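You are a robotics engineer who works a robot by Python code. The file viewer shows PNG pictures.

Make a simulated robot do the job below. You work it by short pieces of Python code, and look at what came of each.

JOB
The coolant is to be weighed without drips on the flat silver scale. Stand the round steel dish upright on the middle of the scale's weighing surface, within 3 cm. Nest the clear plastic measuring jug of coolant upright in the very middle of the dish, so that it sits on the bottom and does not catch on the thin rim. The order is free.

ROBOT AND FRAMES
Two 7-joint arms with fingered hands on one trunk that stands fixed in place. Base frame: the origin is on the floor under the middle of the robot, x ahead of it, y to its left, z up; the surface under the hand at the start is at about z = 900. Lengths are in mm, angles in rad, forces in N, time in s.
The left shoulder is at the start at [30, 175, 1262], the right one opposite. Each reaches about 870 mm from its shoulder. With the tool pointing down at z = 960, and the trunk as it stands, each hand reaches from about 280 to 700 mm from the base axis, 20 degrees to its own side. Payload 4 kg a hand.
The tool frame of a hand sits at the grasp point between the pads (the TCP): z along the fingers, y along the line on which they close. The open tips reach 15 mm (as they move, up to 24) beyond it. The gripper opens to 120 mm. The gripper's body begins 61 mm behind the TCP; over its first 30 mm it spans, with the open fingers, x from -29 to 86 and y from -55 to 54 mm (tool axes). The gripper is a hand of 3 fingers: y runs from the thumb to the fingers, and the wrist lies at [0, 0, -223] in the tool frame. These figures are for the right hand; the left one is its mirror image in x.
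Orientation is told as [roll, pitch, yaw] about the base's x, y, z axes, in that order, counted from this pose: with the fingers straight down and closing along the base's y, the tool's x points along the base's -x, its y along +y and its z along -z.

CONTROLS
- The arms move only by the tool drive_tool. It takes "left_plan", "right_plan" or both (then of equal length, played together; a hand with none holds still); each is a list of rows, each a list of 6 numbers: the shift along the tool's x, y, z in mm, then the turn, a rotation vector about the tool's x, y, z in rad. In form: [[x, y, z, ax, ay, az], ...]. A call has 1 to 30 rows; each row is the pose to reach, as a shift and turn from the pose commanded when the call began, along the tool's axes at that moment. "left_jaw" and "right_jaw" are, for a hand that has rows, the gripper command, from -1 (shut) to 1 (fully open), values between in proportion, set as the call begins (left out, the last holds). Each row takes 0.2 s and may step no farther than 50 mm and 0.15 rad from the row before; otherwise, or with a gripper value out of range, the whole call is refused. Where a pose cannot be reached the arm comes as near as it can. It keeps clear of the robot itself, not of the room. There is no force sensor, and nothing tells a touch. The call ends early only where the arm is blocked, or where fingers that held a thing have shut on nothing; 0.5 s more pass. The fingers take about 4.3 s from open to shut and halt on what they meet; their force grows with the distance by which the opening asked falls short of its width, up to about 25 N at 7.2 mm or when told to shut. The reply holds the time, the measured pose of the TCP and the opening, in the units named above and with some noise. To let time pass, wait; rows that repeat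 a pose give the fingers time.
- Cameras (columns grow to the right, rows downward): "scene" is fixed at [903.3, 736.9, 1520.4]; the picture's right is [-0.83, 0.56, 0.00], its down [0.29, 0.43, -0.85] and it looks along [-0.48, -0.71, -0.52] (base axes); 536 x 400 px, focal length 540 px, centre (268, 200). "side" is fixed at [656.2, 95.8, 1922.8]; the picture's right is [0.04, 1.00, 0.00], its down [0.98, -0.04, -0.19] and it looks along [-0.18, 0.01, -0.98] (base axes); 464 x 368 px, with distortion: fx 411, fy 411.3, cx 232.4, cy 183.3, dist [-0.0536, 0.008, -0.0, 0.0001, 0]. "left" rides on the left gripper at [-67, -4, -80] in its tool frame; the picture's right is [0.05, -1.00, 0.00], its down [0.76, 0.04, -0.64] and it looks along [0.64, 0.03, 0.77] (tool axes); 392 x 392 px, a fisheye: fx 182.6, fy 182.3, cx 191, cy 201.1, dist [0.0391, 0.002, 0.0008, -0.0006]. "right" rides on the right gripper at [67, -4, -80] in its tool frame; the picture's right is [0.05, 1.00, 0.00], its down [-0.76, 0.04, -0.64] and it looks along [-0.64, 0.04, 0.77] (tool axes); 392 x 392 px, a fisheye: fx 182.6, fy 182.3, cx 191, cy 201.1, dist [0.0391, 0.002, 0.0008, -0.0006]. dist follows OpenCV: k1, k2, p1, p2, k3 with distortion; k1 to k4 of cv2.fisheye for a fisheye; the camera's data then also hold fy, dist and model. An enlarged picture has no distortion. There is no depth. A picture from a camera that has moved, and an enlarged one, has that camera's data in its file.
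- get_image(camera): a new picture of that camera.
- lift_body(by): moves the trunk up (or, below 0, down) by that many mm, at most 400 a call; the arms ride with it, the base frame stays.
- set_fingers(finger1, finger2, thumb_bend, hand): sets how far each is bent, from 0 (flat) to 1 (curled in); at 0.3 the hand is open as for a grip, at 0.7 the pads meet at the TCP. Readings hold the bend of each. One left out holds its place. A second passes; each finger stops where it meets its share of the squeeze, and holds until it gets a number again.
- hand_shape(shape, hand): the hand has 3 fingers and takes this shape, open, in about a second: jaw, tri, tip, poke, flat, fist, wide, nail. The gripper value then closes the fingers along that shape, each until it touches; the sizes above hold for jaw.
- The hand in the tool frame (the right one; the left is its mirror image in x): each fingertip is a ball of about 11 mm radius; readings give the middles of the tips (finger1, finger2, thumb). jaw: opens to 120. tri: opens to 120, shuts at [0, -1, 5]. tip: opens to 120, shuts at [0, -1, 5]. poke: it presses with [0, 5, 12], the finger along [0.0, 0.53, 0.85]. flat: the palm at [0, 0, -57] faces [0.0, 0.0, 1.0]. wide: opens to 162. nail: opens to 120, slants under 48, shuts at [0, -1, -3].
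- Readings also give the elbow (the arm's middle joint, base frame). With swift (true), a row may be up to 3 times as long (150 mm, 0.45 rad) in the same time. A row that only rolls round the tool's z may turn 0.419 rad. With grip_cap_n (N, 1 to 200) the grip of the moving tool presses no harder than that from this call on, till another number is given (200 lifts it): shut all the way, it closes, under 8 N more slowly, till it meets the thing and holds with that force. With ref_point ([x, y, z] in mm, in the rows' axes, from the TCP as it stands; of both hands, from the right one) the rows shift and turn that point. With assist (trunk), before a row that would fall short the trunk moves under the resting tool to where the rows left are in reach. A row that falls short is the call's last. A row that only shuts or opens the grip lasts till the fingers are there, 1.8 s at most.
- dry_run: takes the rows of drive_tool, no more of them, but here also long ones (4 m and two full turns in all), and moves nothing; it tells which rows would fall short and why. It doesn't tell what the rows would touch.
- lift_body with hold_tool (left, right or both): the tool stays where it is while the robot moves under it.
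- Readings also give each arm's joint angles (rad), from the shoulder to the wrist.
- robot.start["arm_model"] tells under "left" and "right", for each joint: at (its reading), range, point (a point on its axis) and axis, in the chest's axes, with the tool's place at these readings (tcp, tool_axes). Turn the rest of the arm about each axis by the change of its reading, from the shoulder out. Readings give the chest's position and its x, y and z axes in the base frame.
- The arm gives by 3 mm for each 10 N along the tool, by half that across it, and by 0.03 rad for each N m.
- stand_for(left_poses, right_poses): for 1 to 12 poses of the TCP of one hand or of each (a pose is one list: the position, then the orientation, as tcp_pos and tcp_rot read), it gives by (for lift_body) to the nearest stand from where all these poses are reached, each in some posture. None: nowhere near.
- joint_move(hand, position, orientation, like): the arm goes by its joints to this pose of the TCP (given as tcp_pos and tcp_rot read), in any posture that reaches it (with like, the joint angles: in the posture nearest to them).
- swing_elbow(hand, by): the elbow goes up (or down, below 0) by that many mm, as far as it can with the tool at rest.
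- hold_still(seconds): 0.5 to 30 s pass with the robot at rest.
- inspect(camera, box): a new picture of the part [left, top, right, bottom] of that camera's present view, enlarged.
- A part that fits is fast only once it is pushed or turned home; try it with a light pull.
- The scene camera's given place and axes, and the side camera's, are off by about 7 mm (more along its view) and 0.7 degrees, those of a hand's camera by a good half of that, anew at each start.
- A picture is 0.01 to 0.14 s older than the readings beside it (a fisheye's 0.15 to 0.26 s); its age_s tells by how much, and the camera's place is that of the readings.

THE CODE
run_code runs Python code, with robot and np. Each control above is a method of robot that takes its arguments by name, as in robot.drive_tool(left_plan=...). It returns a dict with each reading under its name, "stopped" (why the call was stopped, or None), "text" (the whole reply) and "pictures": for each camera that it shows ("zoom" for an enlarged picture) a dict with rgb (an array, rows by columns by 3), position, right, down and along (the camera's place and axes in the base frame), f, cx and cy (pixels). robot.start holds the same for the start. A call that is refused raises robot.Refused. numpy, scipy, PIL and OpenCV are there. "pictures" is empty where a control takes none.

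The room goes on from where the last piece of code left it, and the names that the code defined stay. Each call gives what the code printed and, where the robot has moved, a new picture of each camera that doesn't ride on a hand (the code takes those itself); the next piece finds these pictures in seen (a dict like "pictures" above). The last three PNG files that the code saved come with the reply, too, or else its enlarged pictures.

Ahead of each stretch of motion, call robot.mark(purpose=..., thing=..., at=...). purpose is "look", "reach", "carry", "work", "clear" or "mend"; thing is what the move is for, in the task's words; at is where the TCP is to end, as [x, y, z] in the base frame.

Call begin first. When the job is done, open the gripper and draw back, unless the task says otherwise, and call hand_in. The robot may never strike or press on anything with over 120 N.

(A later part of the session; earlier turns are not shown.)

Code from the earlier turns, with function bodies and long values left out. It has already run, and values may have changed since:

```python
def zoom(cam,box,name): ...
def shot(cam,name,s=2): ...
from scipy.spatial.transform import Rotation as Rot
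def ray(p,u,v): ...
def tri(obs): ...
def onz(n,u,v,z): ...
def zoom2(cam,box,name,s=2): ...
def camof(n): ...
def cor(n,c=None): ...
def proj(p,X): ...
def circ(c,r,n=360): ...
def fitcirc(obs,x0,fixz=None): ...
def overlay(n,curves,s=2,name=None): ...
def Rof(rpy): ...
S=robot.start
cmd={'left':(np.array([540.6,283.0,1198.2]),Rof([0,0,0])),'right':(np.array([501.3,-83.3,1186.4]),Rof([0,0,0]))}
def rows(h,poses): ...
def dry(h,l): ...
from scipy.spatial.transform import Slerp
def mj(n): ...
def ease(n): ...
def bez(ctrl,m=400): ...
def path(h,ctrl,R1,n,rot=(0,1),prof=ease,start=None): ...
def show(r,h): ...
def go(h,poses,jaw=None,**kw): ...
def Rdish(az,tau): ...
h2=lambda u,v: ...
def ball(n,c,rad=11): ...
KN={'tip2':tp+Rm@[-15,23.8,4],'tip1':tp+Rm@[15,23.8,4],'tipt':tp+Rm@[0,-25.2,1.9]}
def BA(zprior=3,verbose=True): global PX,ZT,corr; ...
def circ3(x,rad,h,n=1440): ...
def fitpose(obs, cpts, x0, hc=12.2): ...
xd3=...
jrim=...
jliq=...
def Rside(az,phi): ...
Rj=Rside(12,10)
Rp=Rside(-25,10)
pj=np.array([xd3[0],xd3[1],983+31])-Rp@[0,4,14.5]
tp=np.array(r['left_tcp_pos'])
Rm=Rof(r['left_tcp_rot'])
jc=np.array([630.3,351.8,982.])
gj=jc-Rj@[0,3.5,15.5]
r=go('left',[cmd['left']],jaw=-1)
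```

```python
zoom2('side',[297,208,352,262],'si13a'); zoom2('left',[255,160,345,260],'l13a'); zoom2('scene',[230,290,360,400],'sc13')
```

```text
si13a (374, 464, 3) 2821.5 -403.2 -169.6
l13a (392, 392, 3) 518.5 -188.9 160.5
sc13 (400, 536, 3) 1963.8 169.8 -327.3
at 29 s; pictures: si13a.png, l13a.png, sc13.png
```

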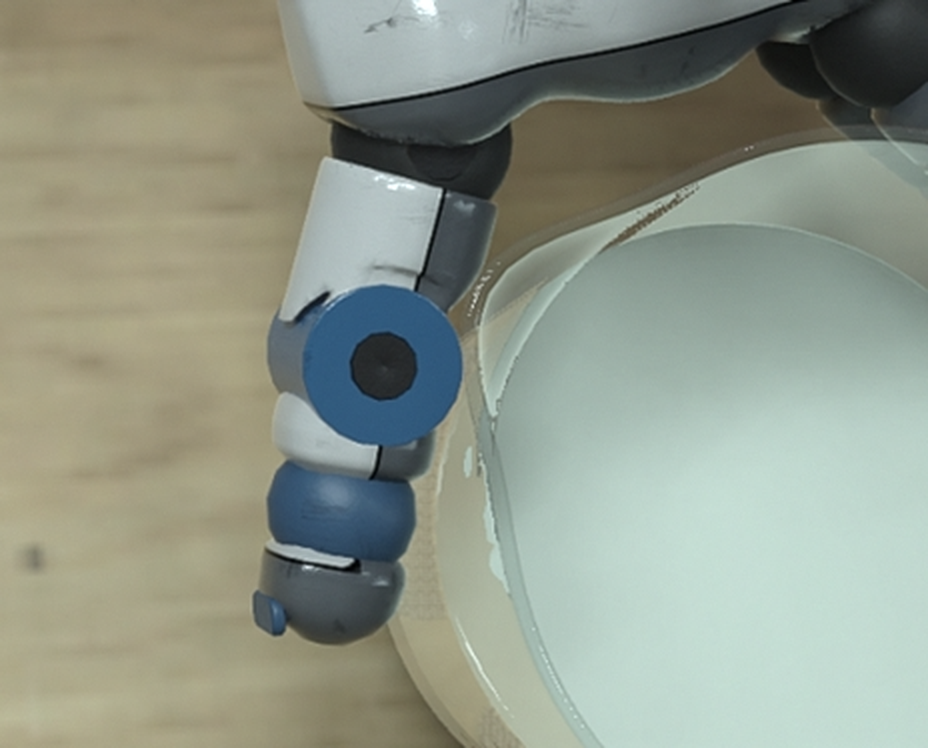

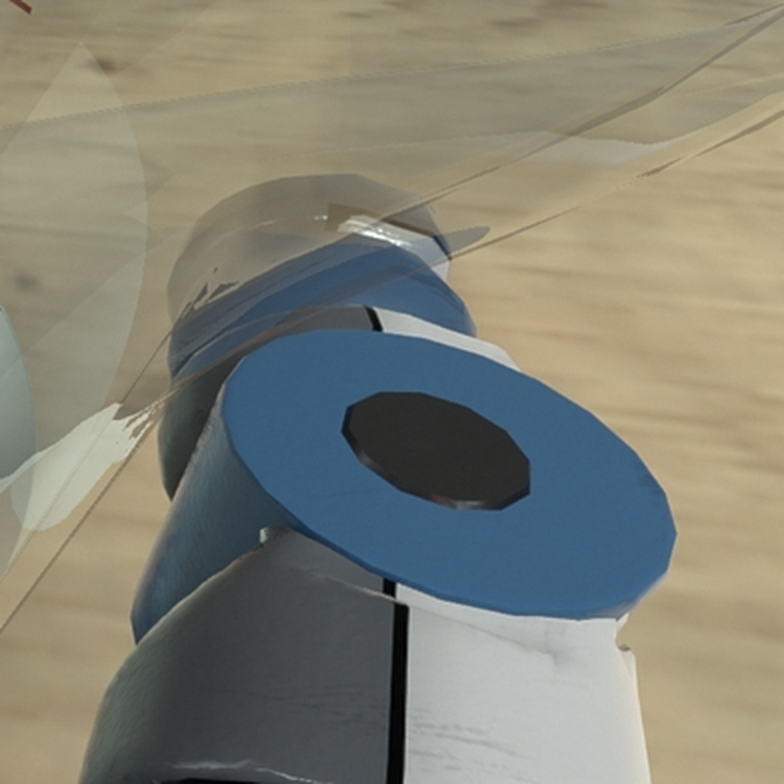

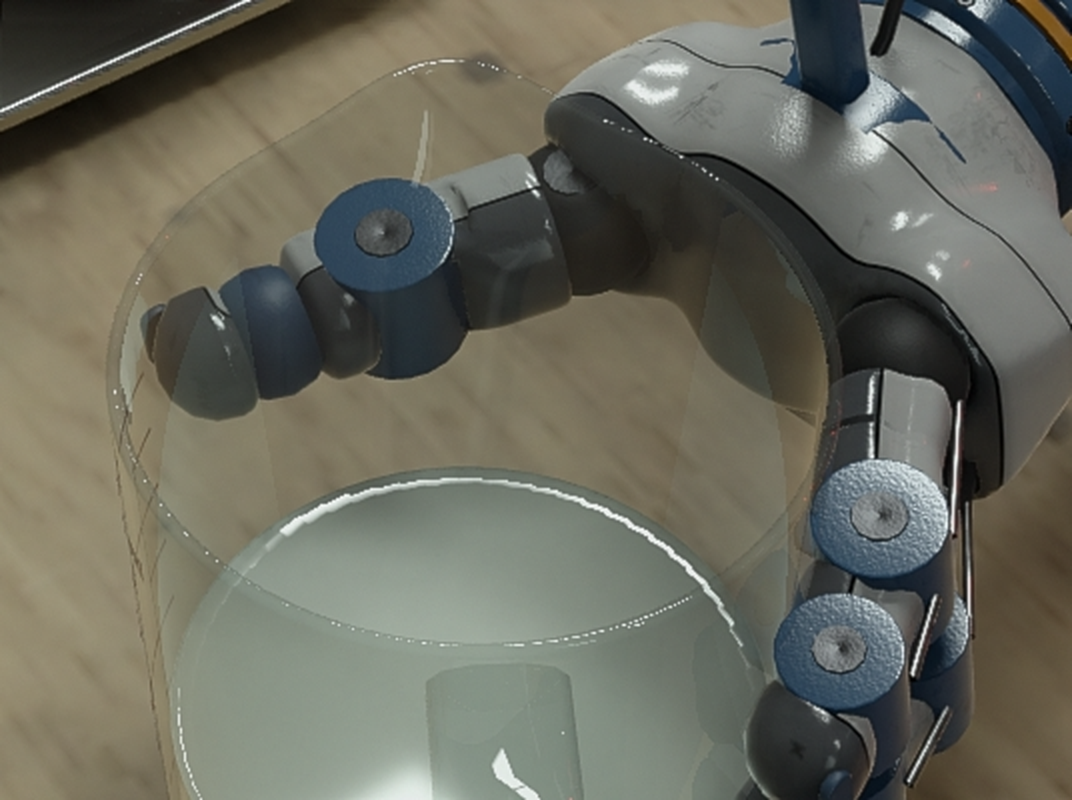

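```python
zoom2('left',[150,60,300,210],'l13b',1)
robot.mark(purpose='carry',thing='clear plastic measuring jug of coolant',at=[float(x) for x in pj])
r=go('left',path('left',[gj+[0,-1,16]],Rj,5))
zoom2('side',[290,190,410,295],'si14')
zoom2('scene',[230,290,360,400],'sc14')
shot('left','l14')
```

```text
l13b (392, 392, 3) 342.1 99.6 373.0
t 31.4 stopped None
  tcp_pos [616.5, 343.2, 1000.1]
  tcp_rot [-0.003, -1.397, 0.21]
  width 114.3
  bend [0.34, 0.36, 0.31]
  fingertips [[-15.0, 64.2, 7.2], [16.6, 61.9, 5.6], [0.0, -68.3, 4.9]]
  joint angles [-0.087, 1.283, -0.71, 1.822, 0.023, -1.312, 1.904]
  elbow [357.2, 192.9, 1327.9]
  chest [1.3, -0.4, 1260.9]  cmd [ 616.097  344.203 1000.692] [ 0.    -1.396  0.209]
si14 (374, 464, 3) 1443.8 -185.7 -23.8
sc14 (400, 536, 3) 1963.8 169.8 -327.3
at 31 s; pictures: scene, side, si14.png, sc14.png, l14.png
```

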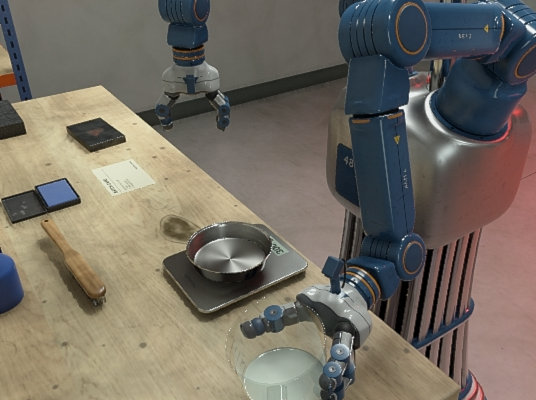

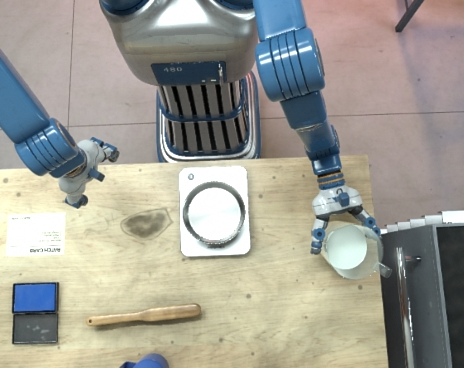

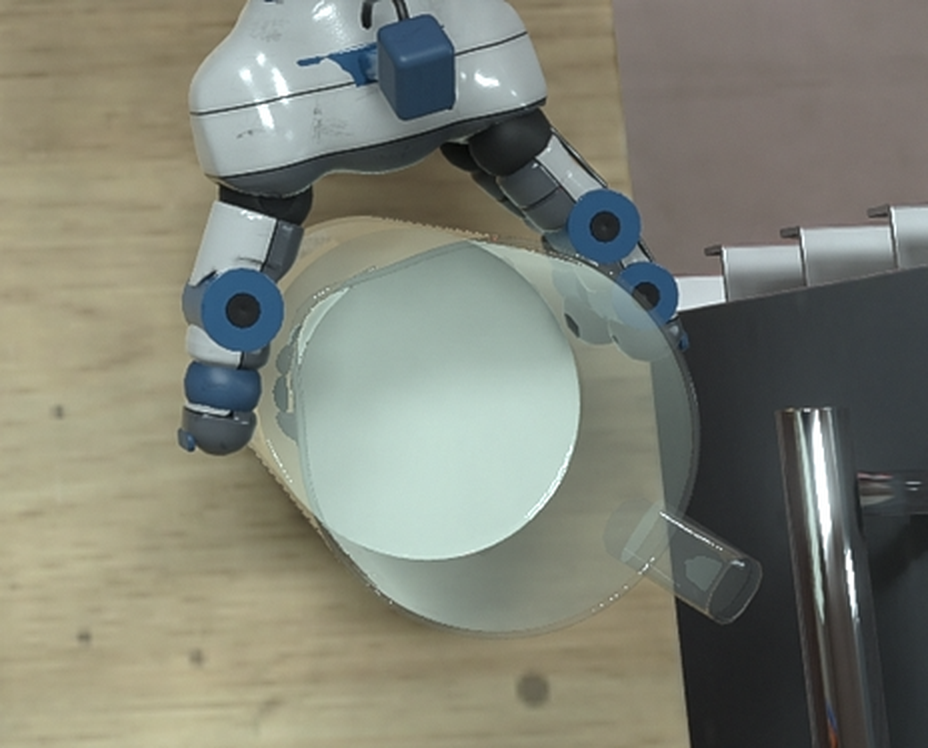

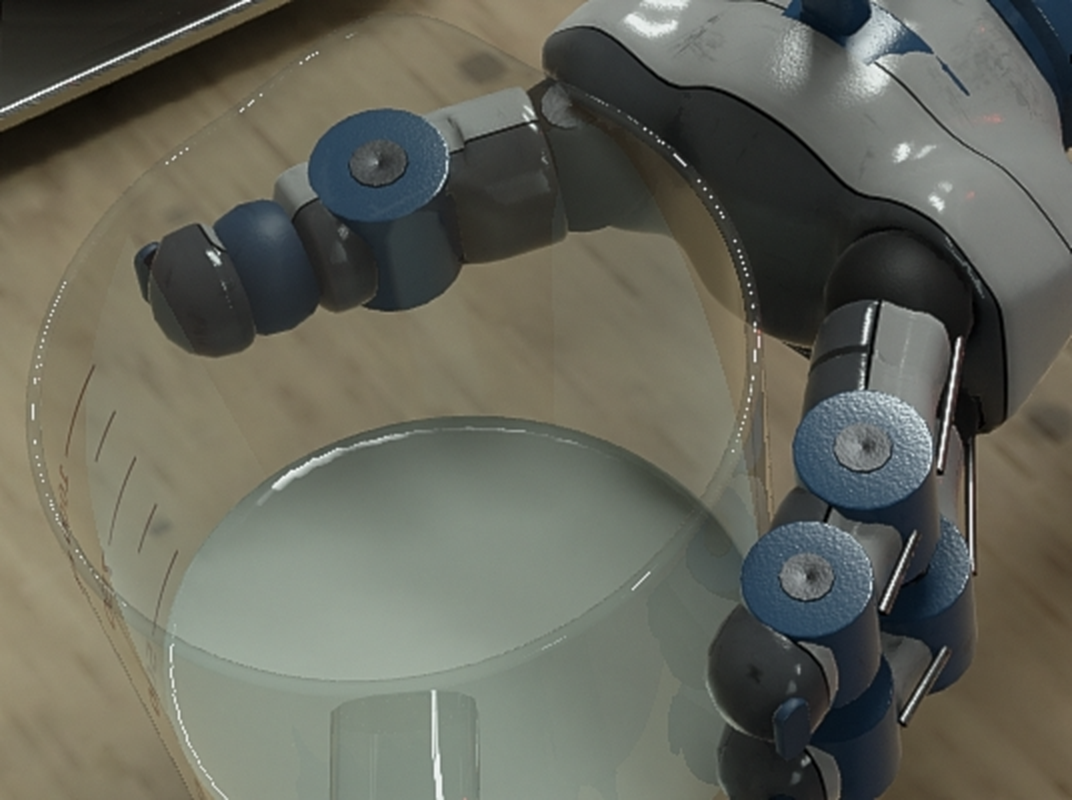

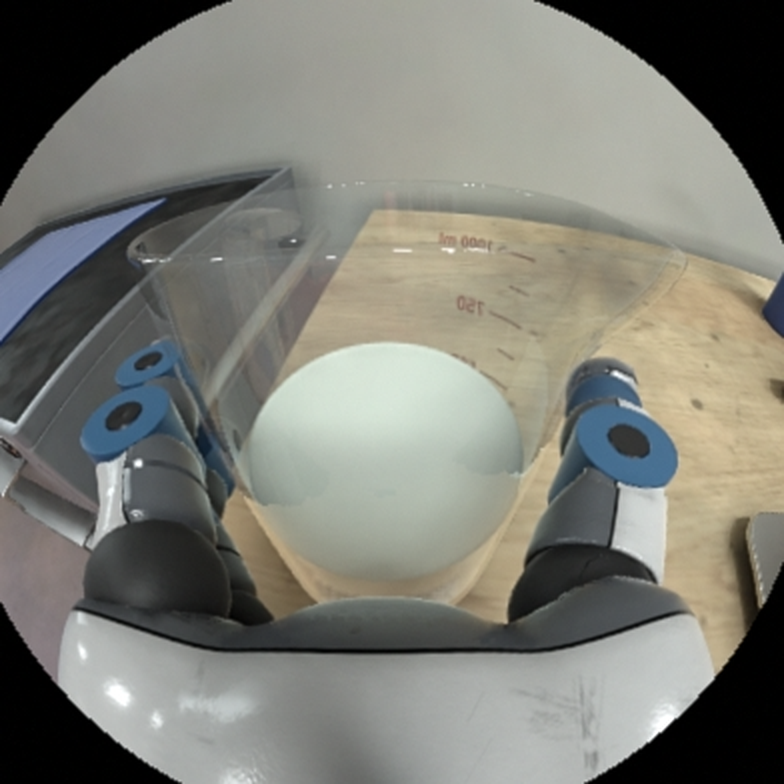

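```python
xj=fitpose([('sc14',2,59.5,144.3,[(26,420),(360,685),(762,345),(100,600),(650,588),(680,145)]),('si14',2,59.5,144.3,[(700,430),(505,637),(600,264),(350,570),(640,578)]),('l14',2,59.5,144.3,[(126,250),(400,180),(250,259)]),('si14',2,49.5,1,[(360,215)])],[],[617,350,912,0,0.2])
print('lowest',circ3(xj,49,0)[:,2].min())
zoom2('right',[185,255,240,300],'r14z')
overlay('r14z',[circ3(xj,49.5,0,60),circ([630.3,351.8,900.5],49.5,60)])
shot('right','r14')
overlay('l14',[circ3(xj,59.5,144.3,90),circ3(xj,55.3,85,90),circ3(xj,49.5,0,90)])
tp=np.array(r['left_tcp_pos']);Rm=Rof(r['left_tcp_rot'])
for h in (40,70,85,100): print(h,Rm.T@(circ3(xj,0,h,2)[0]-tp))
```

```text
pose [614.516 349.741 908.59 ] tilt deg [-0.57  12.123] res [ 1.3 -1.2 -0.1  1.1  0.8  2.   0.5  0.7 -0.2  0.3  0.5  0.7 -0.3  1.3
  0.5]
lowest 898.288392206229
r14z (392, 392, 3) 1162.9 41.9 -334.9
40 [50.279  5.496 16.65 ]
70 [20.315  4.476 17.711]
85 [ 5.333  3.965 18.242]
100 [-9.649  3.455 18.773]
at 31 s; pictures: ov_r14z.png, r14.png, ov_l14.png
```

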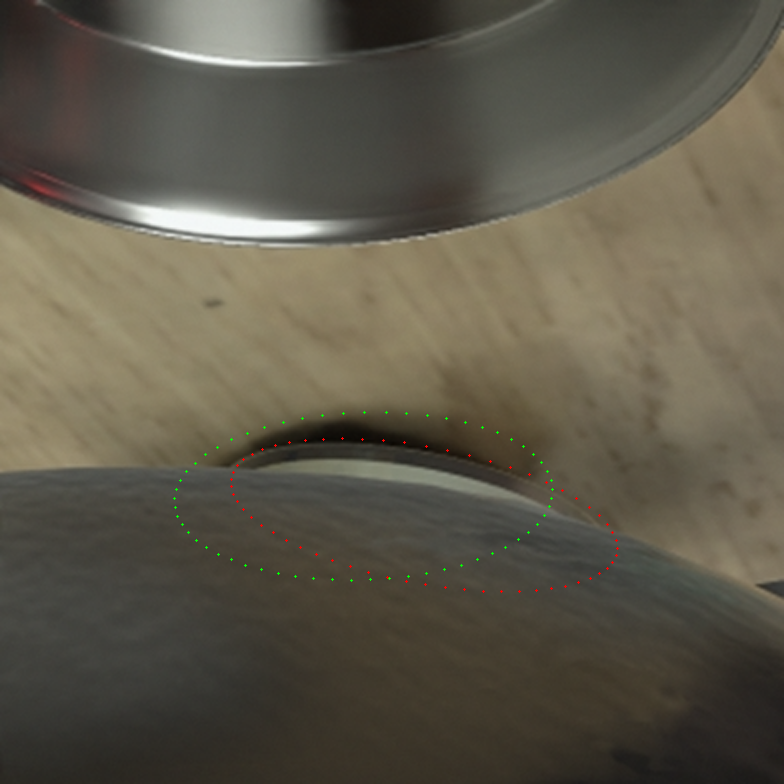

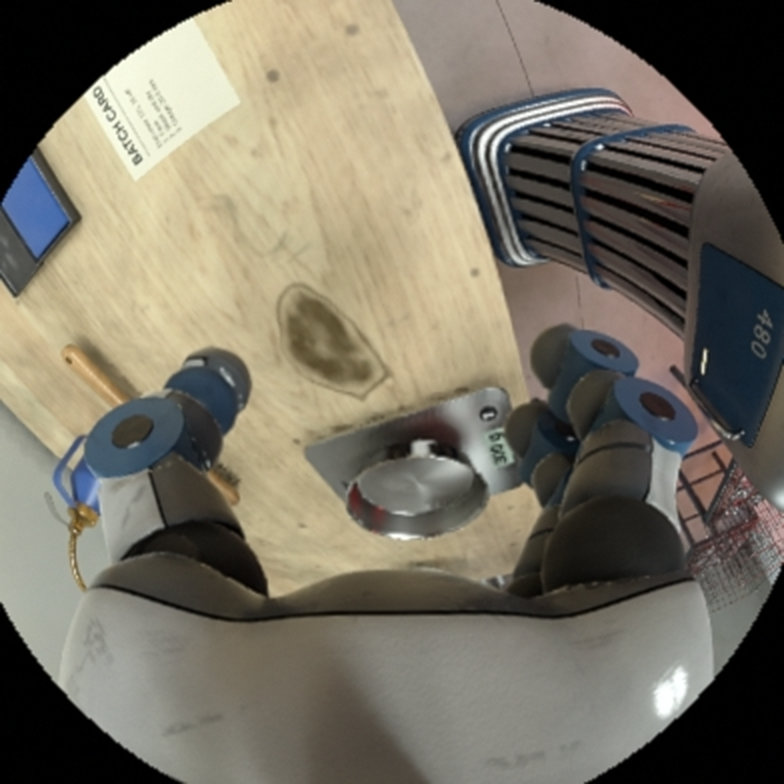

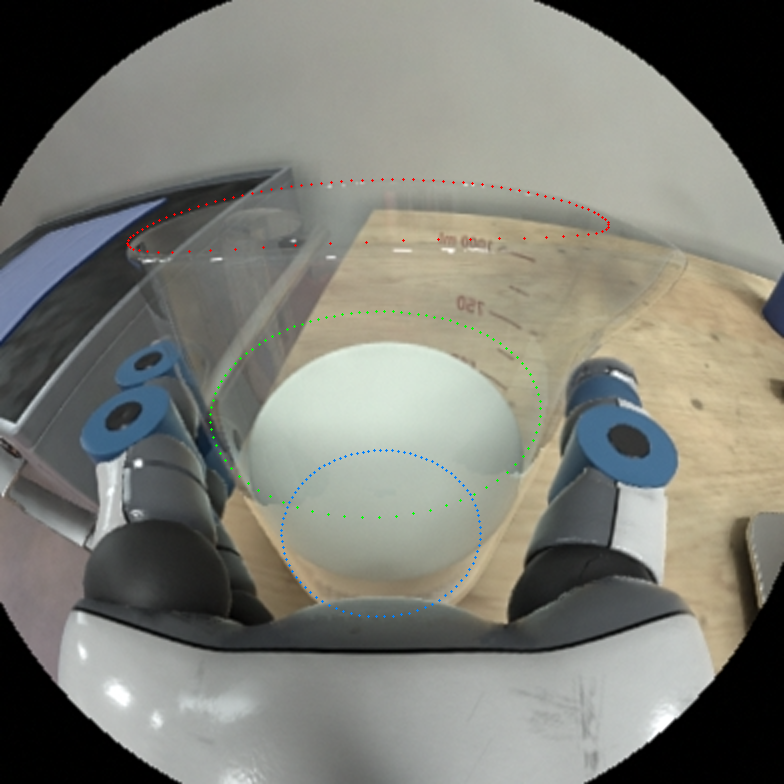

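```python
xj2=fitpose([('sc14',2,59.5,144.3,[(26,420),(360,685),(762,345),(100,600),(650,588),(680,145)]),('si14',2,59.5,144.3,[(700,430),(505,637),(600,264),(350,570),(640,578)]),('si14',2,49.5,1,[(360,215)]),('r14z',2,49.5,1,[(340,443),(232,470),(590,518)])],[],[617,350,912,0,0.2])
Rjg=Rot.from_rotvec([xj2[3],xj2[4],0]).as_matrix()
for nm,a,b in [('thumbtip',(217,420),(203,291)),('thumbdip',(222,385),(266,266)),('IP',(242,310),(378,162)),('PIP',(603,227),(862,447)),('DIP',(647,293),(807,576)),('tip1',(645,330),(768,675))]:
    X,e=tri([(cor('si14'),*h2(*a)),(cor('sc14'),*h2(*b))]); q=Rjg.T@(X-xj2[:3]); print(nm,'tool',Rm.T@(X-tp),'jug r,h',np.hypot(*q[:2]).round(1),q[2].round(1),'az',np.degrees(np.arctan2(q[1],q[0])).round(),e.round(1))
for h in (40,70,85,100): print(h,Rm.T@(circ3(xj2,0,h,2)[0]-tp))
def intool(n,u,v,x,pos,R):
    o,d=ray(cor(n),*h2(u,v));o=R.T@(o-pos);d=R.T@d;return o+d*(x-o[0])/d[0]
print('left cam now: IP',intool('l14',628,441,-13.3,tp,Rm),'PIP',intool('l14',123,414,-26.5,tp,Rm),'DIP',intool('l14',147,359,-26.5,tp,Rm))
rp=np.array(r['right_tcp_pos']);rR=Rof(r['right_tcp_rot'])
print('bend .41: IP',intool('r14',131,430,13.3,rp,rR),'PIP',intool('r14',657,405,26.5,rp,rR),'DIP',intool('r14',605,346,26.5,rp,rR))
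rp0=np.array(S['right_tcp_pos']);rR0=Rof(S['right_tcp_rot'])
print('bend .3: IP',intool('r0',152,424,13.3,rp0,rR0),'PIP',intool('r0',652,403,26.5,rp0,rR0),'DIP',intool('r0',632,355,26.5,rp0,rR0))
print('handle',tri([(cor('si14'),*h2(742,595)),(cor('l14'),*h2(215,225))]))
```

```text
pose [614.364 346.197 910.117] tilt deg [-1.969 12.404] res [ 0.6 -1.2  0.2  1.1  0.9  1.5  0.6  0.2  0.   0.2  0.3  0.2  1.1  0.3
 -0.3]
thumbtip tool [  0.045 -68.617   5.714] jug r,h 72.1 89.2 az -88.0 [0.4 0.4]
thumbdip tool [  0.17  -63.947  -5.09 ] jug r,h 70.3 88.5 az -97.0 [0.3 0.3]
IP tool [-13.57  -55.072 -28.482] jug r,h 74.3 101.1 az -118.0 [0. 0.]
PIP tool [-26.76   57.34  -28.005] jug r,h 72.7 113.0 az 142.0 [0.3 0.3]
DIP tool [-25.937  65.52   -4.372] jug r,h 67.6 113.2 az 122.0 [0.3 0.3]
tip1 tool [-14.435  66.486   8.46 ] jug r,h 65.0 102.2 az 111.0 [0.2 0.2]
40 [48.924  2.967 15.913]
70 [18.957  2.628 17.267]
85 [ 3.973  2.459 17.944]
100 [-11.011   2.289  18.621]
left cam now: IP [-13.3   -54.054 -33.655] PIP [-26.5    53.553 -33.23 ] DIP [-26.5    59.635 -11.744]
bend .41: IP [ 13.3   -59.507 -33.753] PIP [ 26.5    58.985 -32.403] DIP [26.5   57.307 -7.848]
bend .3: IP [ 13.3   -54.065 -31.543] PIP [ 26.5    58.407 -31.738] DIP [ 26.5    65.666 -10.858]
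handle (array([ 692.101,  432.669, 1023.273]), array([5.504, 5.504]))
at 31 s; pictures: none, as the robot has not moved
```

```python
p0,Rc=cmd['left']
B=circ3(xj2,49,0); piv=B[np.argmin(B[:,2])]; print('pivot',piv)
rv=-np.array([xj2[3]*0.7,xj2[4],0])
pp=[]
for s in ease(7):
    Q=Rot.from_rotvec(rv*s).as_matrix(); Q2=Rot.from_rotvec(rv*s*0.85).as_matrix()
    pp.append((piv+Q@(p0-piv)+[0,0,-1.0*s],Q2@Rc))
print(pp[-1][0],'wrist',pp[-1][0]-223*pp[-1][1][:,2])
robot.mark(purpose='mend',thing='clear plastic measuring jug of coolant',at=[float(x) for x in pp[-1][0]])
r=go('left',pp)
zoom2('side',[285,180,405,285],'si15')
zoom2('scene',[230,290,360,400],'sc15')
zoom2('right',[185,255,240,300],'r15z')
```

```text
pivot [661.602 353.683 899.461]
[595.441 341.908 987.299] wrist [377.255 295.873 985.129]
t 33.1 stopped None
  tcp_pos [594.9, 341.7, 988.2]
  tcp_rot [-2.081, -1.549, 2.291]
  width 115.7
  bend [0.33, 0.35, 0.31]
  fingertips [[-16.2, 65.6, 7.4], [15.7, 62.0, 5.1], [0.0, -69.0, 3.5]]
  joint angles [-0.023, 1.408, -0.674, 1.782, 0.119, -1.587, 1.909]
  elbow [361.5, 195.6, 1278.6]
  chest [0.3, -0.5, 1260.1]  cmd [595.441 341.908 987.299] [-2.063 -1.55   2.271]
si15 (374, 464, 3) 1446.1 -168.1 11.6
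sc15 (400, 536, 3) 1963.8 169.8 -327.3
r15z (392, 392, 3) 1162.9 41.9 -334.9
at 33 s; pictures: scene, side, si15.png, sc15.png, r15z.png
```

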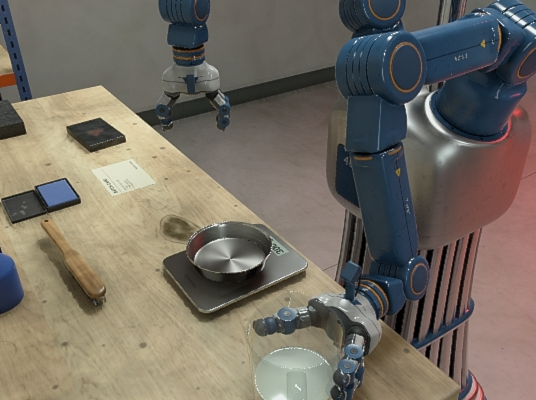

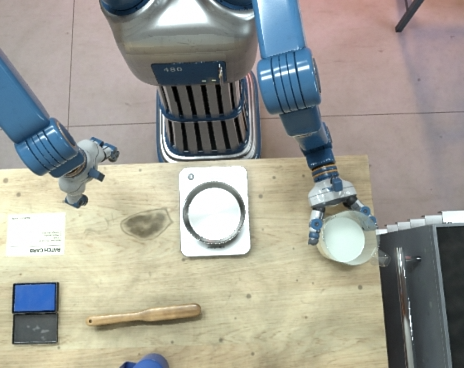

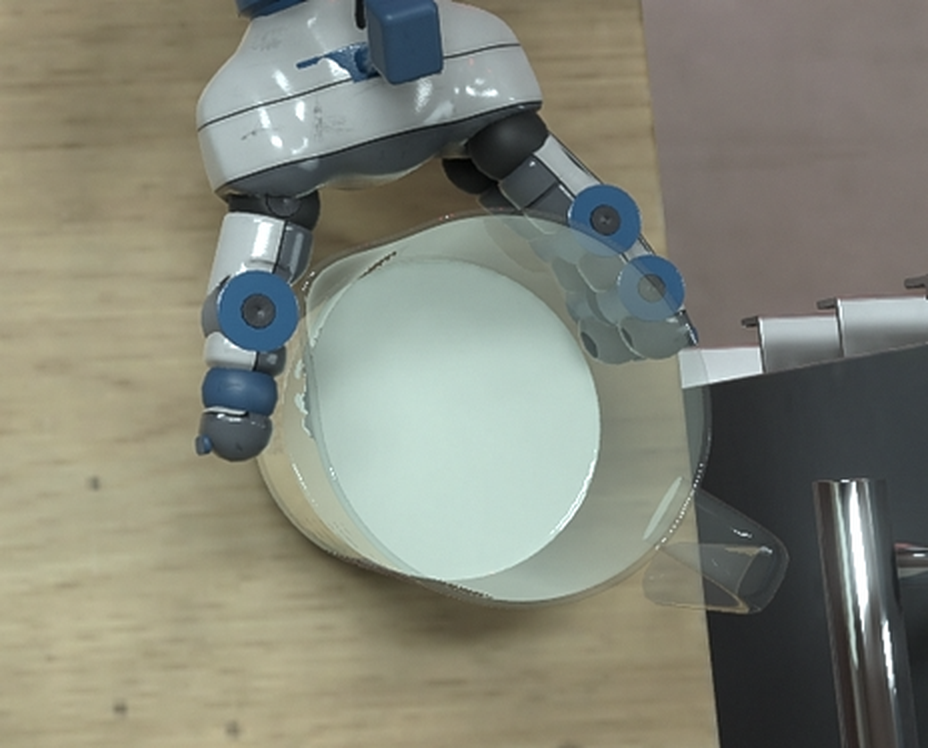

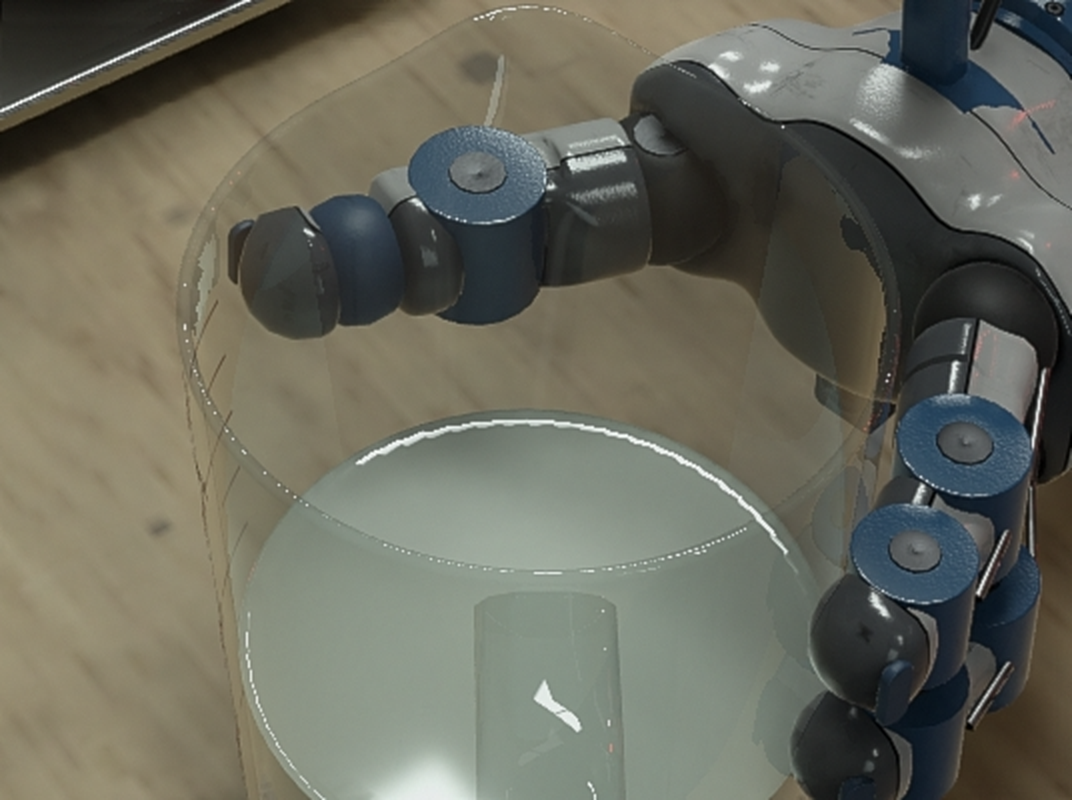

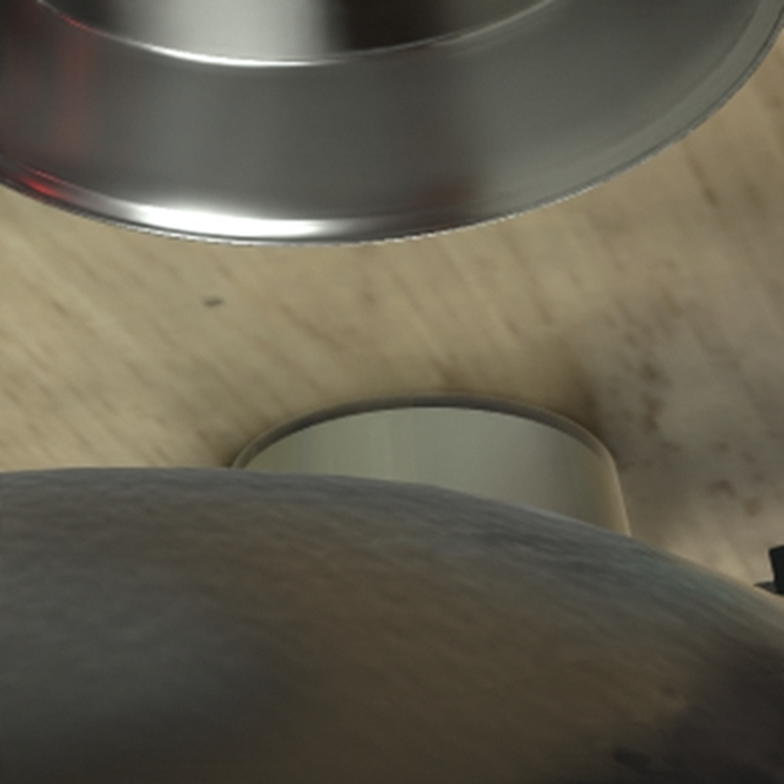

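```python
xj3=fitpose([('sc15',2,59.5,144.3,[(177,310),(545,576),(902,340),(290,497),(750,531),(820,160)]),('si15',2,59.5,144.3,[(712,410),(520,605),(500,207),(620,245),(660,545)]),('r15z',2,49.5,1,[(425,395),(235,462),(615,470)])],[],[613,346,900,0,0.0])
jl3=fitcirc([('sc15',2,[(525,410),(242,620),(770,520)]),('si15',2,[(600,420),(450,580),(440,257)])],[613,346,962,52])
sp,e=tri([(cor('sc15'),*h2(527,4)),(cor('si15'),*h2(311,272))]);print('spout',sp,e,np.degrees(np.arctan2(sp[1]-jl3[1],sp[0]-jl3[0]))+360,np.hypot(*(sp[:2]-jl3[:2])))
tp=np.array(r['left_tcp_pos']);Rm=Rof(r['left_tcp_rot'])
for z in (1045,1060,1075): print('cam front',Rm.T@(onz(cor('si15'),*h2(412,79),z)-tp))
print('jug in tool',Rm.T@(np.array([jl3[0],jl3[1],tp[2]])-tp))
def gpose(az,phi,c,y,z,ctr):
    R=Rside(az,phi); return np.array([ctr[0],ctr[1],z])-R@[0,y,c],R
g2,Rg=gpose(41,2,10.5,2.5,976,jl3)
print(g2,'wrist',g2-223*Rg[:,2])
for azp in (0,-10,-25):
    pj,Rp=gpose(azp,2,10.5,2.5,976+31,xd3)
    print(azp,robot.dry_run(left_plan=rows('left',[(g2,Rg),(g2+[0,0,95],Rg),(pj+[0,0,64],Rp),(pj,Rp),(pj-100*Rp[:,2]+[0,0,15],Rp)]))['text'])
```

```text
pose [612.891 348.643 900.268] tilt deg [0.188 0.303] res [ 0.7 -0.2  0.6 -0.  -0.2 -0.3  0.6 -0.1  0.1  0.1 -0.2 -0.1  0.7  0.5]
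fit [613.004 348.342 961.117  52.426] res [ 0.502 -0.622 -0.657 -0.048  0.491  0.365]
spout [ 572.793  290.214 1046.446] [1.124 1.124] 235.32603918728282 70.68142726111938
cam front [-57.713   1.426 -81.988]
cam front [-72.611  -3.201 -80.294]
cam front [-87.508  -7.829 -78.599]
jug in tool [ 0.151  2.724 19.09 ]
[606.724 339.571 976.366] wrist [438.527 193.359 984.149]
0 every row is in reach
left fingertips at the last pose, as now bent (base frame): [[436.0, 113.0, 1042.0], [433.0, 110.0, 1010.0], [432.0, -21.0, 1026.0]]
-10 every row is in reach
left fingertips at the last pose, as now bent (base frame): [[448.0, 130.0, 1042.0], [444.0, 128.0, 1010.0], [421.0, -1.0, 1026.0]]
-25 every row is in reach
left fingertips at the last pose, as now bent (base frame): [[472.0, 151.0, 1042.0], [468.0, 149.0, 1010.0], [412.0, 31.0, 1026.0]]
at 33 s; pictures: scene, side
```

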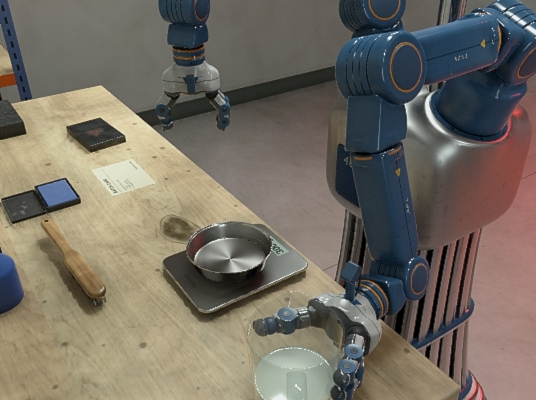

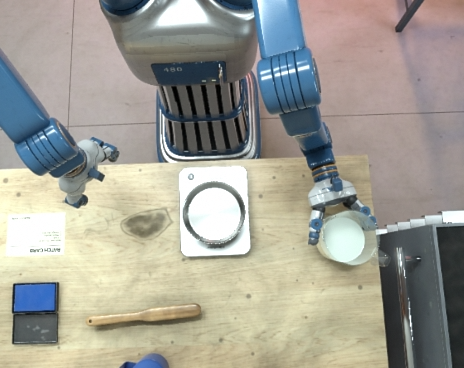

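```python
g2,Rg=gpose(40,2,11,2.5,976,jl3)
robot.mark(purpose='mend',thing='clear plastic measuring jug of coolant',at=[float(x) for x in g2])
r=go('left',[cmd['left']],jaw=0.72)
p0,Rc=cmd['left']; sl=Slerp([0,1],Rot.from_matrix([Rc,Rg]))
o0=Rc.T@(np.array([jl3[0],jl3[1],p0[2]])-p0); o1=np.array([0,2.5,11.])
pp=[]
for s in ease(11):
    R=sl(s).as_matrix(); z=p0[2]+(976-p0[2])*min(1,s*1.5)
    o=o0+(o1-o0)*s**3+np.array([0,1.5,5.0])*np.sin(np.pi*s**0.7)
    pp.append((np.array([jl3[0],jl3[1],z])-R@o,R))
r=go('left',pp)
zoom2('side',[275,180,395,285],'si16')
zoom2('scene',[230,280,370,400],'sc16')
shot('left','l16')
```

```text
t 34.6 stopped None
  tcp_pos [597.2, 340.8, 988.5]
  tcp_rot [-2.114, -1.552, 2.322]
  width 138.0
  bend [0.2, 0.19, 0.03]
  fingertips [[-14.9, 79.9, -0.3], [14.8, 79.8, 0.2], [0.4, -80.9, -2.4]]
  joint angles [-0.023, 1.41, -0.674, 1.782, 0.119, -1.587, 1.906]
  elbow [364.6, 194.4, 1278.4]
  chest [0.2, -0.8, 1260.1]  cmd [595.441 341.908 987.299] [-2.063 -1.55   2.271]
t 37.1 stopped None
  tcp_pos [607.0, 339.6, 977.2]
  tcp_rot [0.017, -1.538, 0.679]
  width 139.1
  bend [0.2, 0.19, 0.32]
  fingertips [[-14.9, 79.9, -0.3], [15.2, 79.5, -1.5], [0.4, -80.9, -2.4]]
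  joint angles [-0.072, 1.407, -0.429, 1.632, 0.7, -1.4, 1.55]
  elbow [365.6, 172.2, 1283.9]
  chest [0.2, -0.7, 1260.1]  cmd [606.189 339.361 976.384] [ 0.    -1.536  0.698]
si16 (374, 464, 3) 1447.2 -132.8 11.6
sc16 (400, 536, 3) 1800.2 161.3 -266.7
at 37 s; pictures: scene, side, si16.png, sc16.png, l16.png
```

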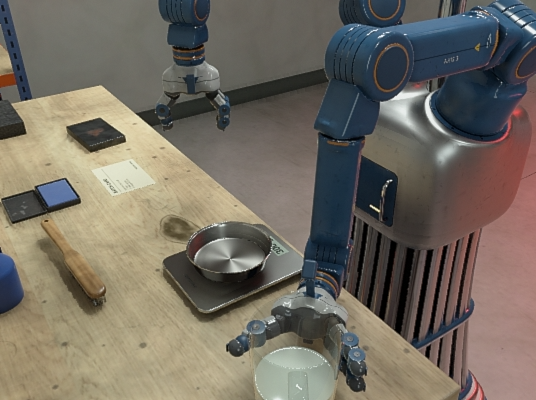

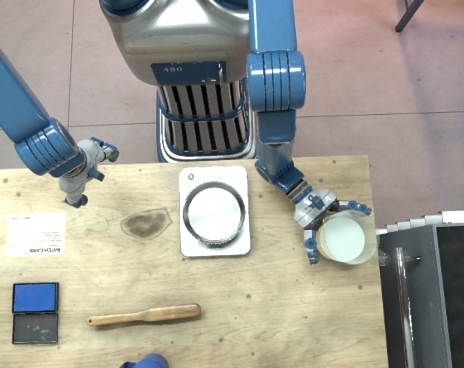

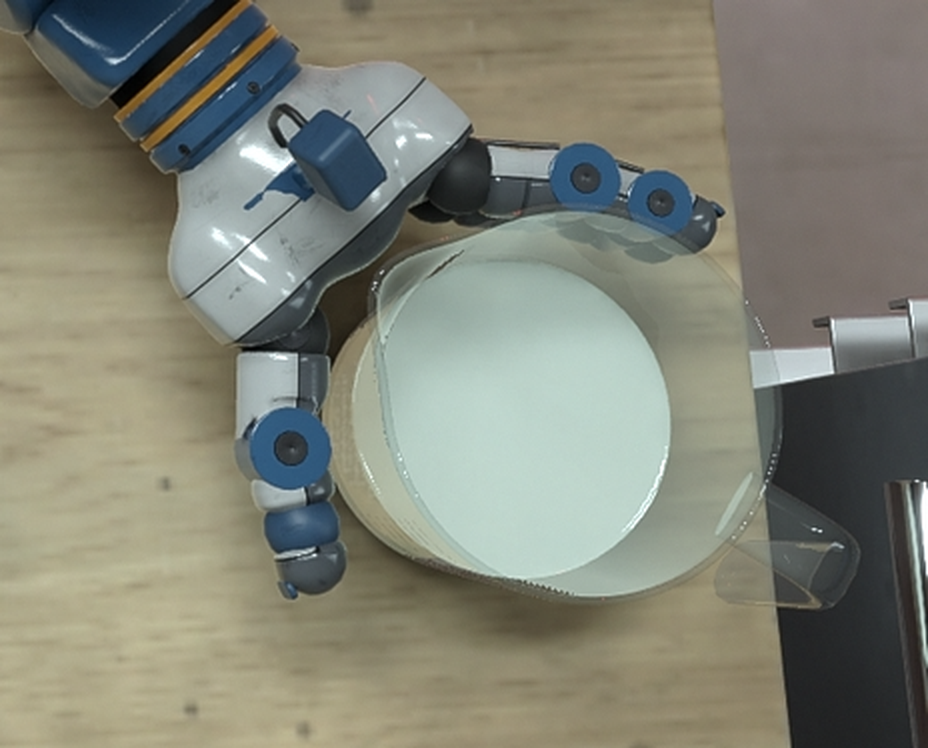

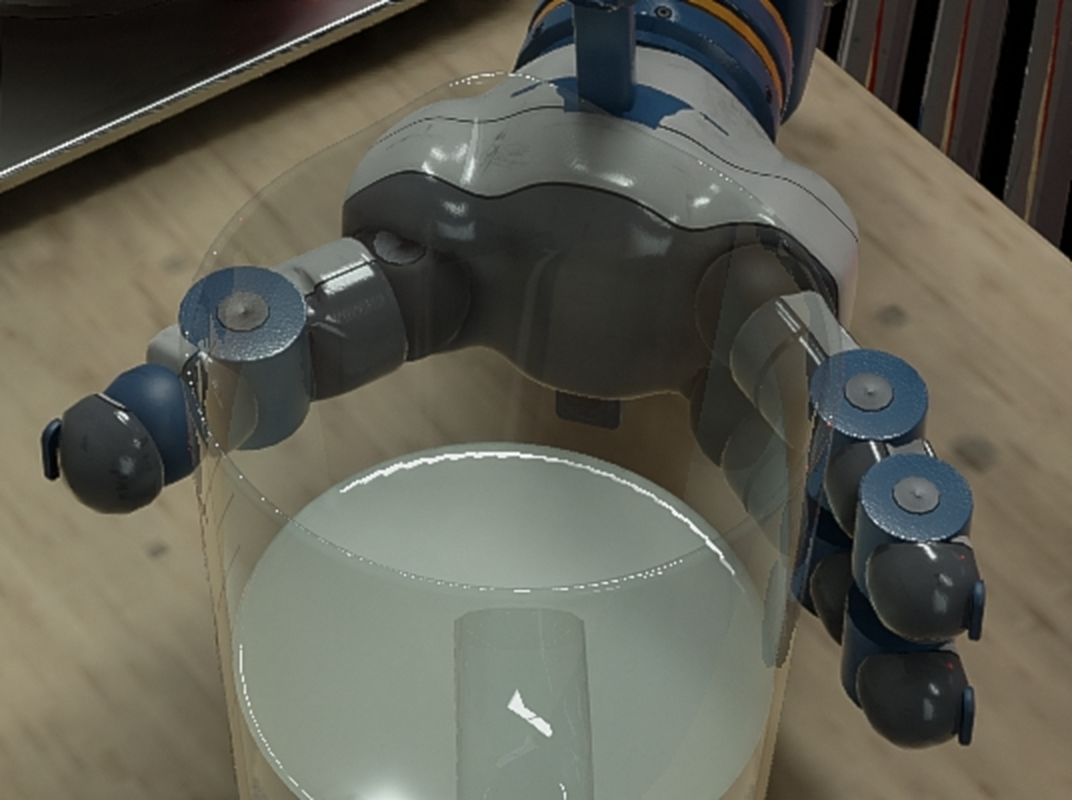

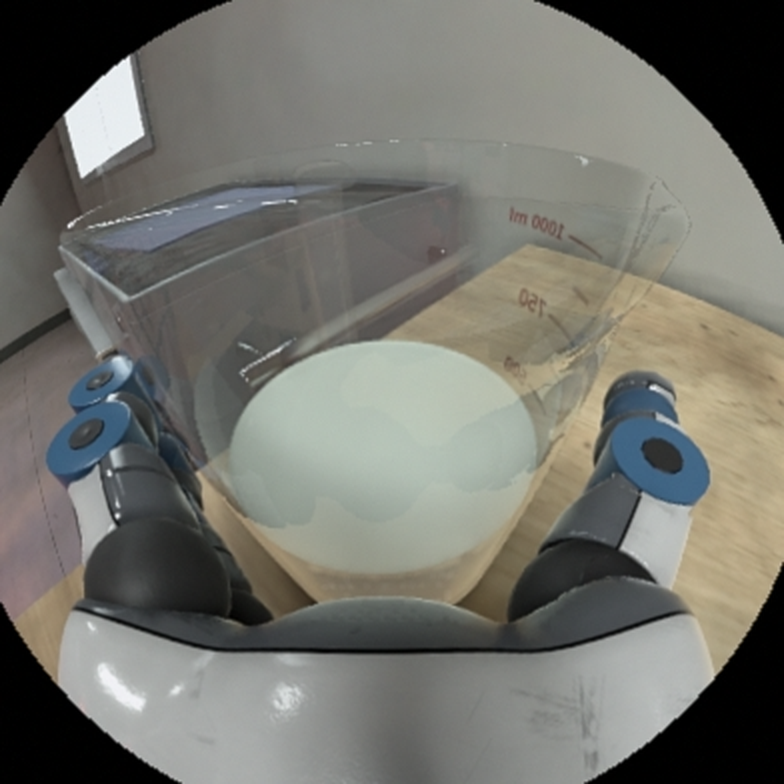

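```python
r=go('left',[cmd['left']],jaw=-1)
zoom2('side',[275,180,395,285],'si17')
zoom2('scene',[230,280,370,400],'sc17')
shot('left','l17')
```

```text
t 39.3 stopped None
  tcp_pos [606.5, 339.9, 977.3]
  tcp_rot [0.002, -1.538, 0.694]
  width 108.4
  bend [0.34, 0.35, 0.35]
  fingertips [[-14.7, 65.1, 6.0], [14.4, 63.6, 6.2], [-0.6, -63.1, 3.5]]
  joint angles [-0.072, 1.407, -0.429, 1.634, 0.698, -1.401, 1.553]
  elbow [365.6, 172.2, 1283.9]
  chest [0.0, -0.7, 1260.1]  cmd [606.189 339.361 976.384] [ 0.    -1.536  0.698]
si17 (374, 464, 3) 1447.2 -132.8 11.6
sc17 (400, 536, 3) 1800.2 161.3 -266.7
at 39 s; pictures: scene, side, si17.png, sc17.png, l17.png
```

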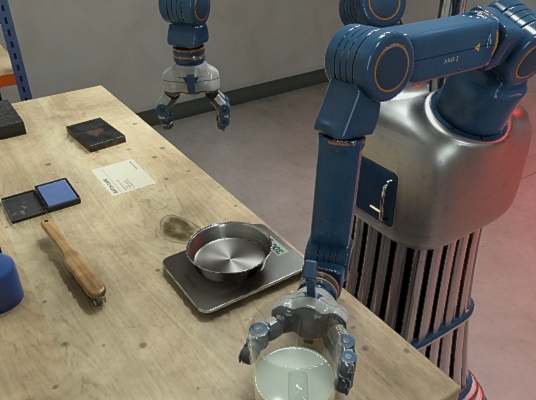

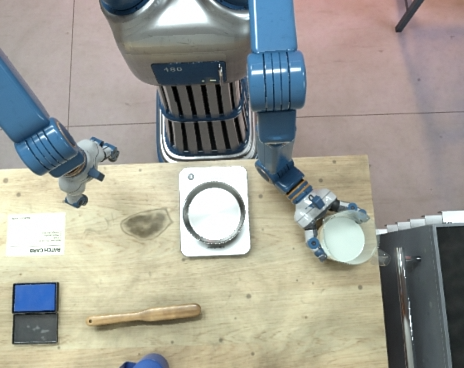

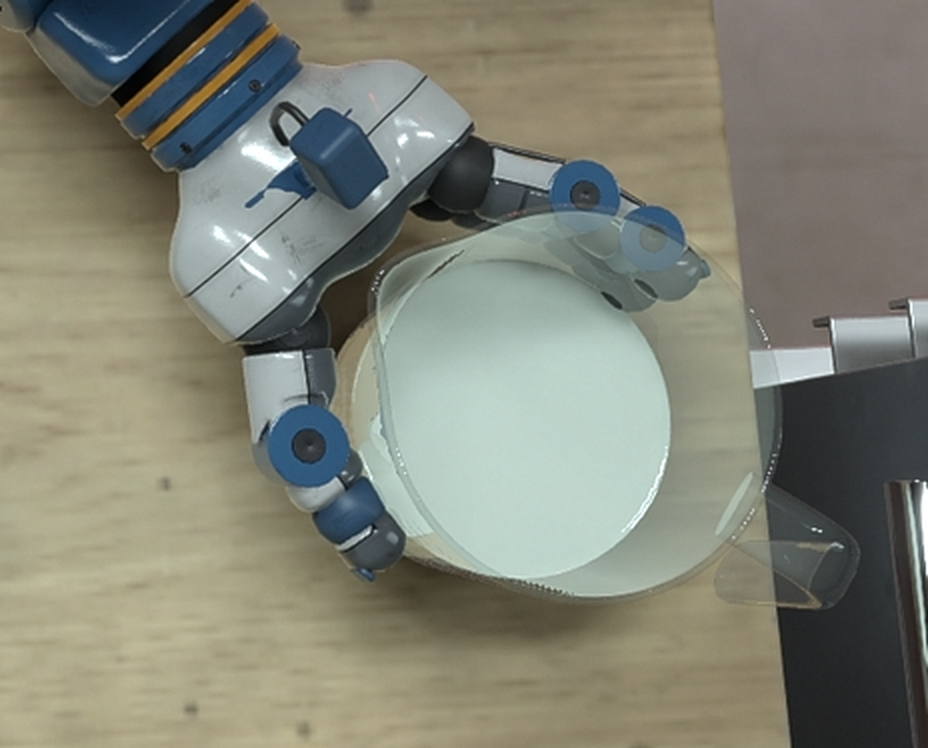

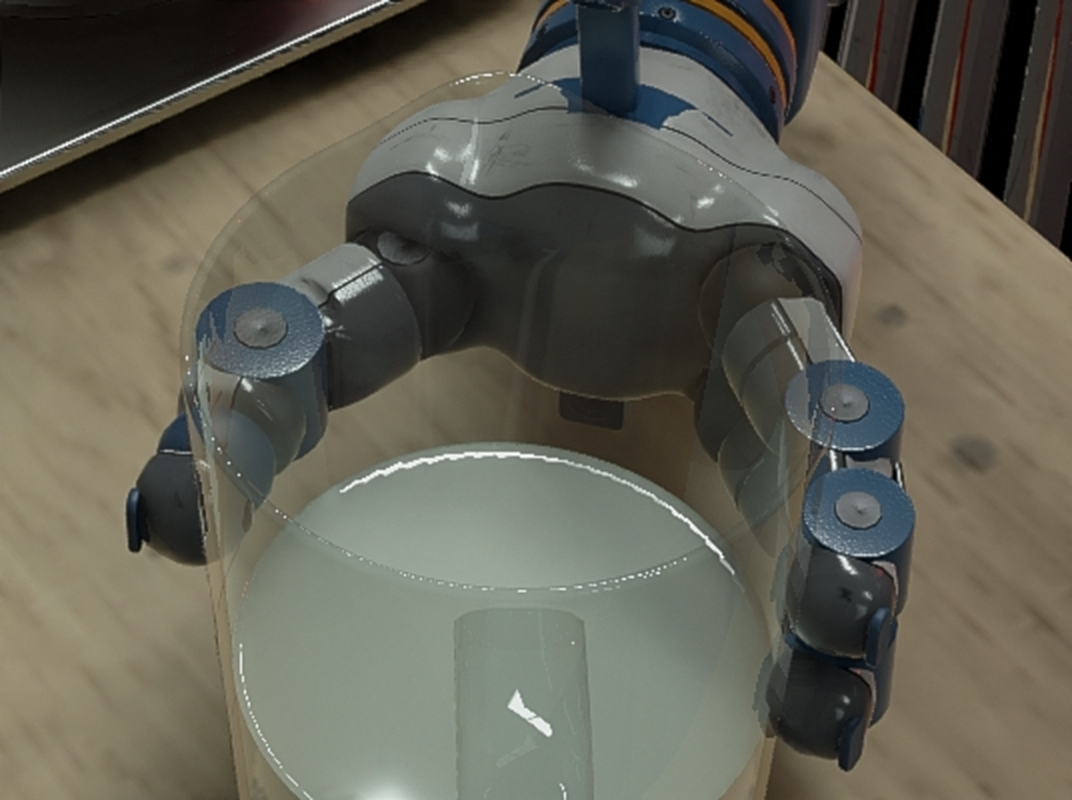

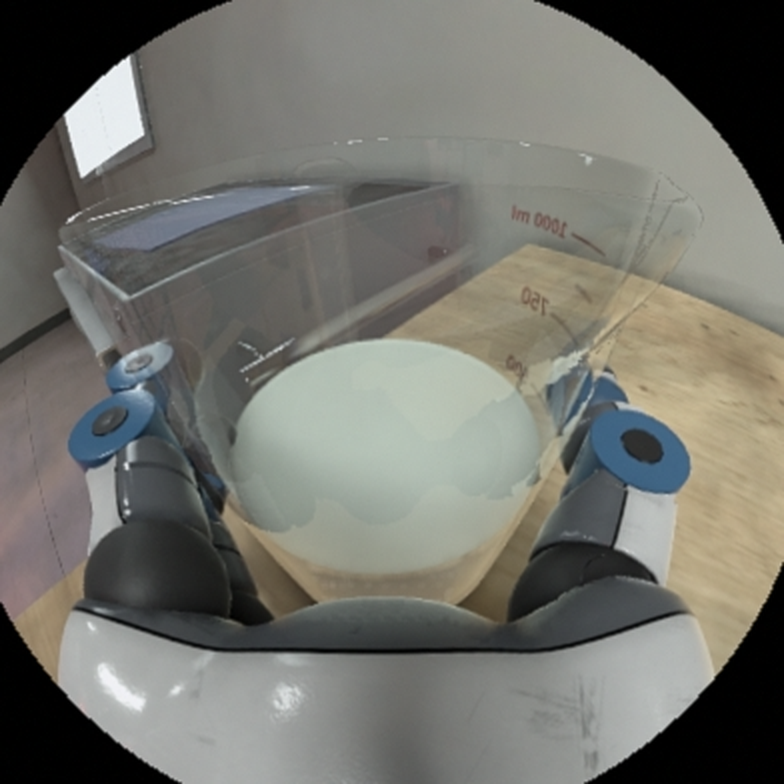

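```python
pj,Rp=gpose(-12,2,11,2.5,976+31,xd3)
robot.mark(purpose='carry',thing='clear plastic measuring jug of coolant',at=[float(x) for x in pj])
r=go('left',path('left',[g2+[0,-2,26]],Rg,6))
zoom2('side',[275,180,395,285],'si18')
zoom2('scene',[230,280,370,400],'sc18')
shot('left','l18')
```

```text
t 40.8 stopped None
  tcp_pos [606.7, 337.0, 1003.1]
  tcp_rot [-0.002, -1.535, 0.697]
  width 108.1
  bend [0.34, 0.35, 0.35]
  fingertips [[-14.0, 65.5, 4.8], [15.6, 62.0, 4.7], [-0.6, -63.1, 3.5]]
  joint angles [-0.112, 1.339, -0.443, 1.702, 0.703, -1.388, 1.552]
  elbow [361.7, 170.3, 1310.1]
  chest [1.9, -0.0, 1260.7]  cmd [ 606.189  337.361 1002.384] [-0.    -1.536  0.698]
si18 (374, 464, 3) 1447.2 -132.8 11.6
sc18 (400, 536, 3) 1800.2 161.3 -266.7
at 41 s; pictures: scene, side, si18.png, sc18.png, l18.png
```

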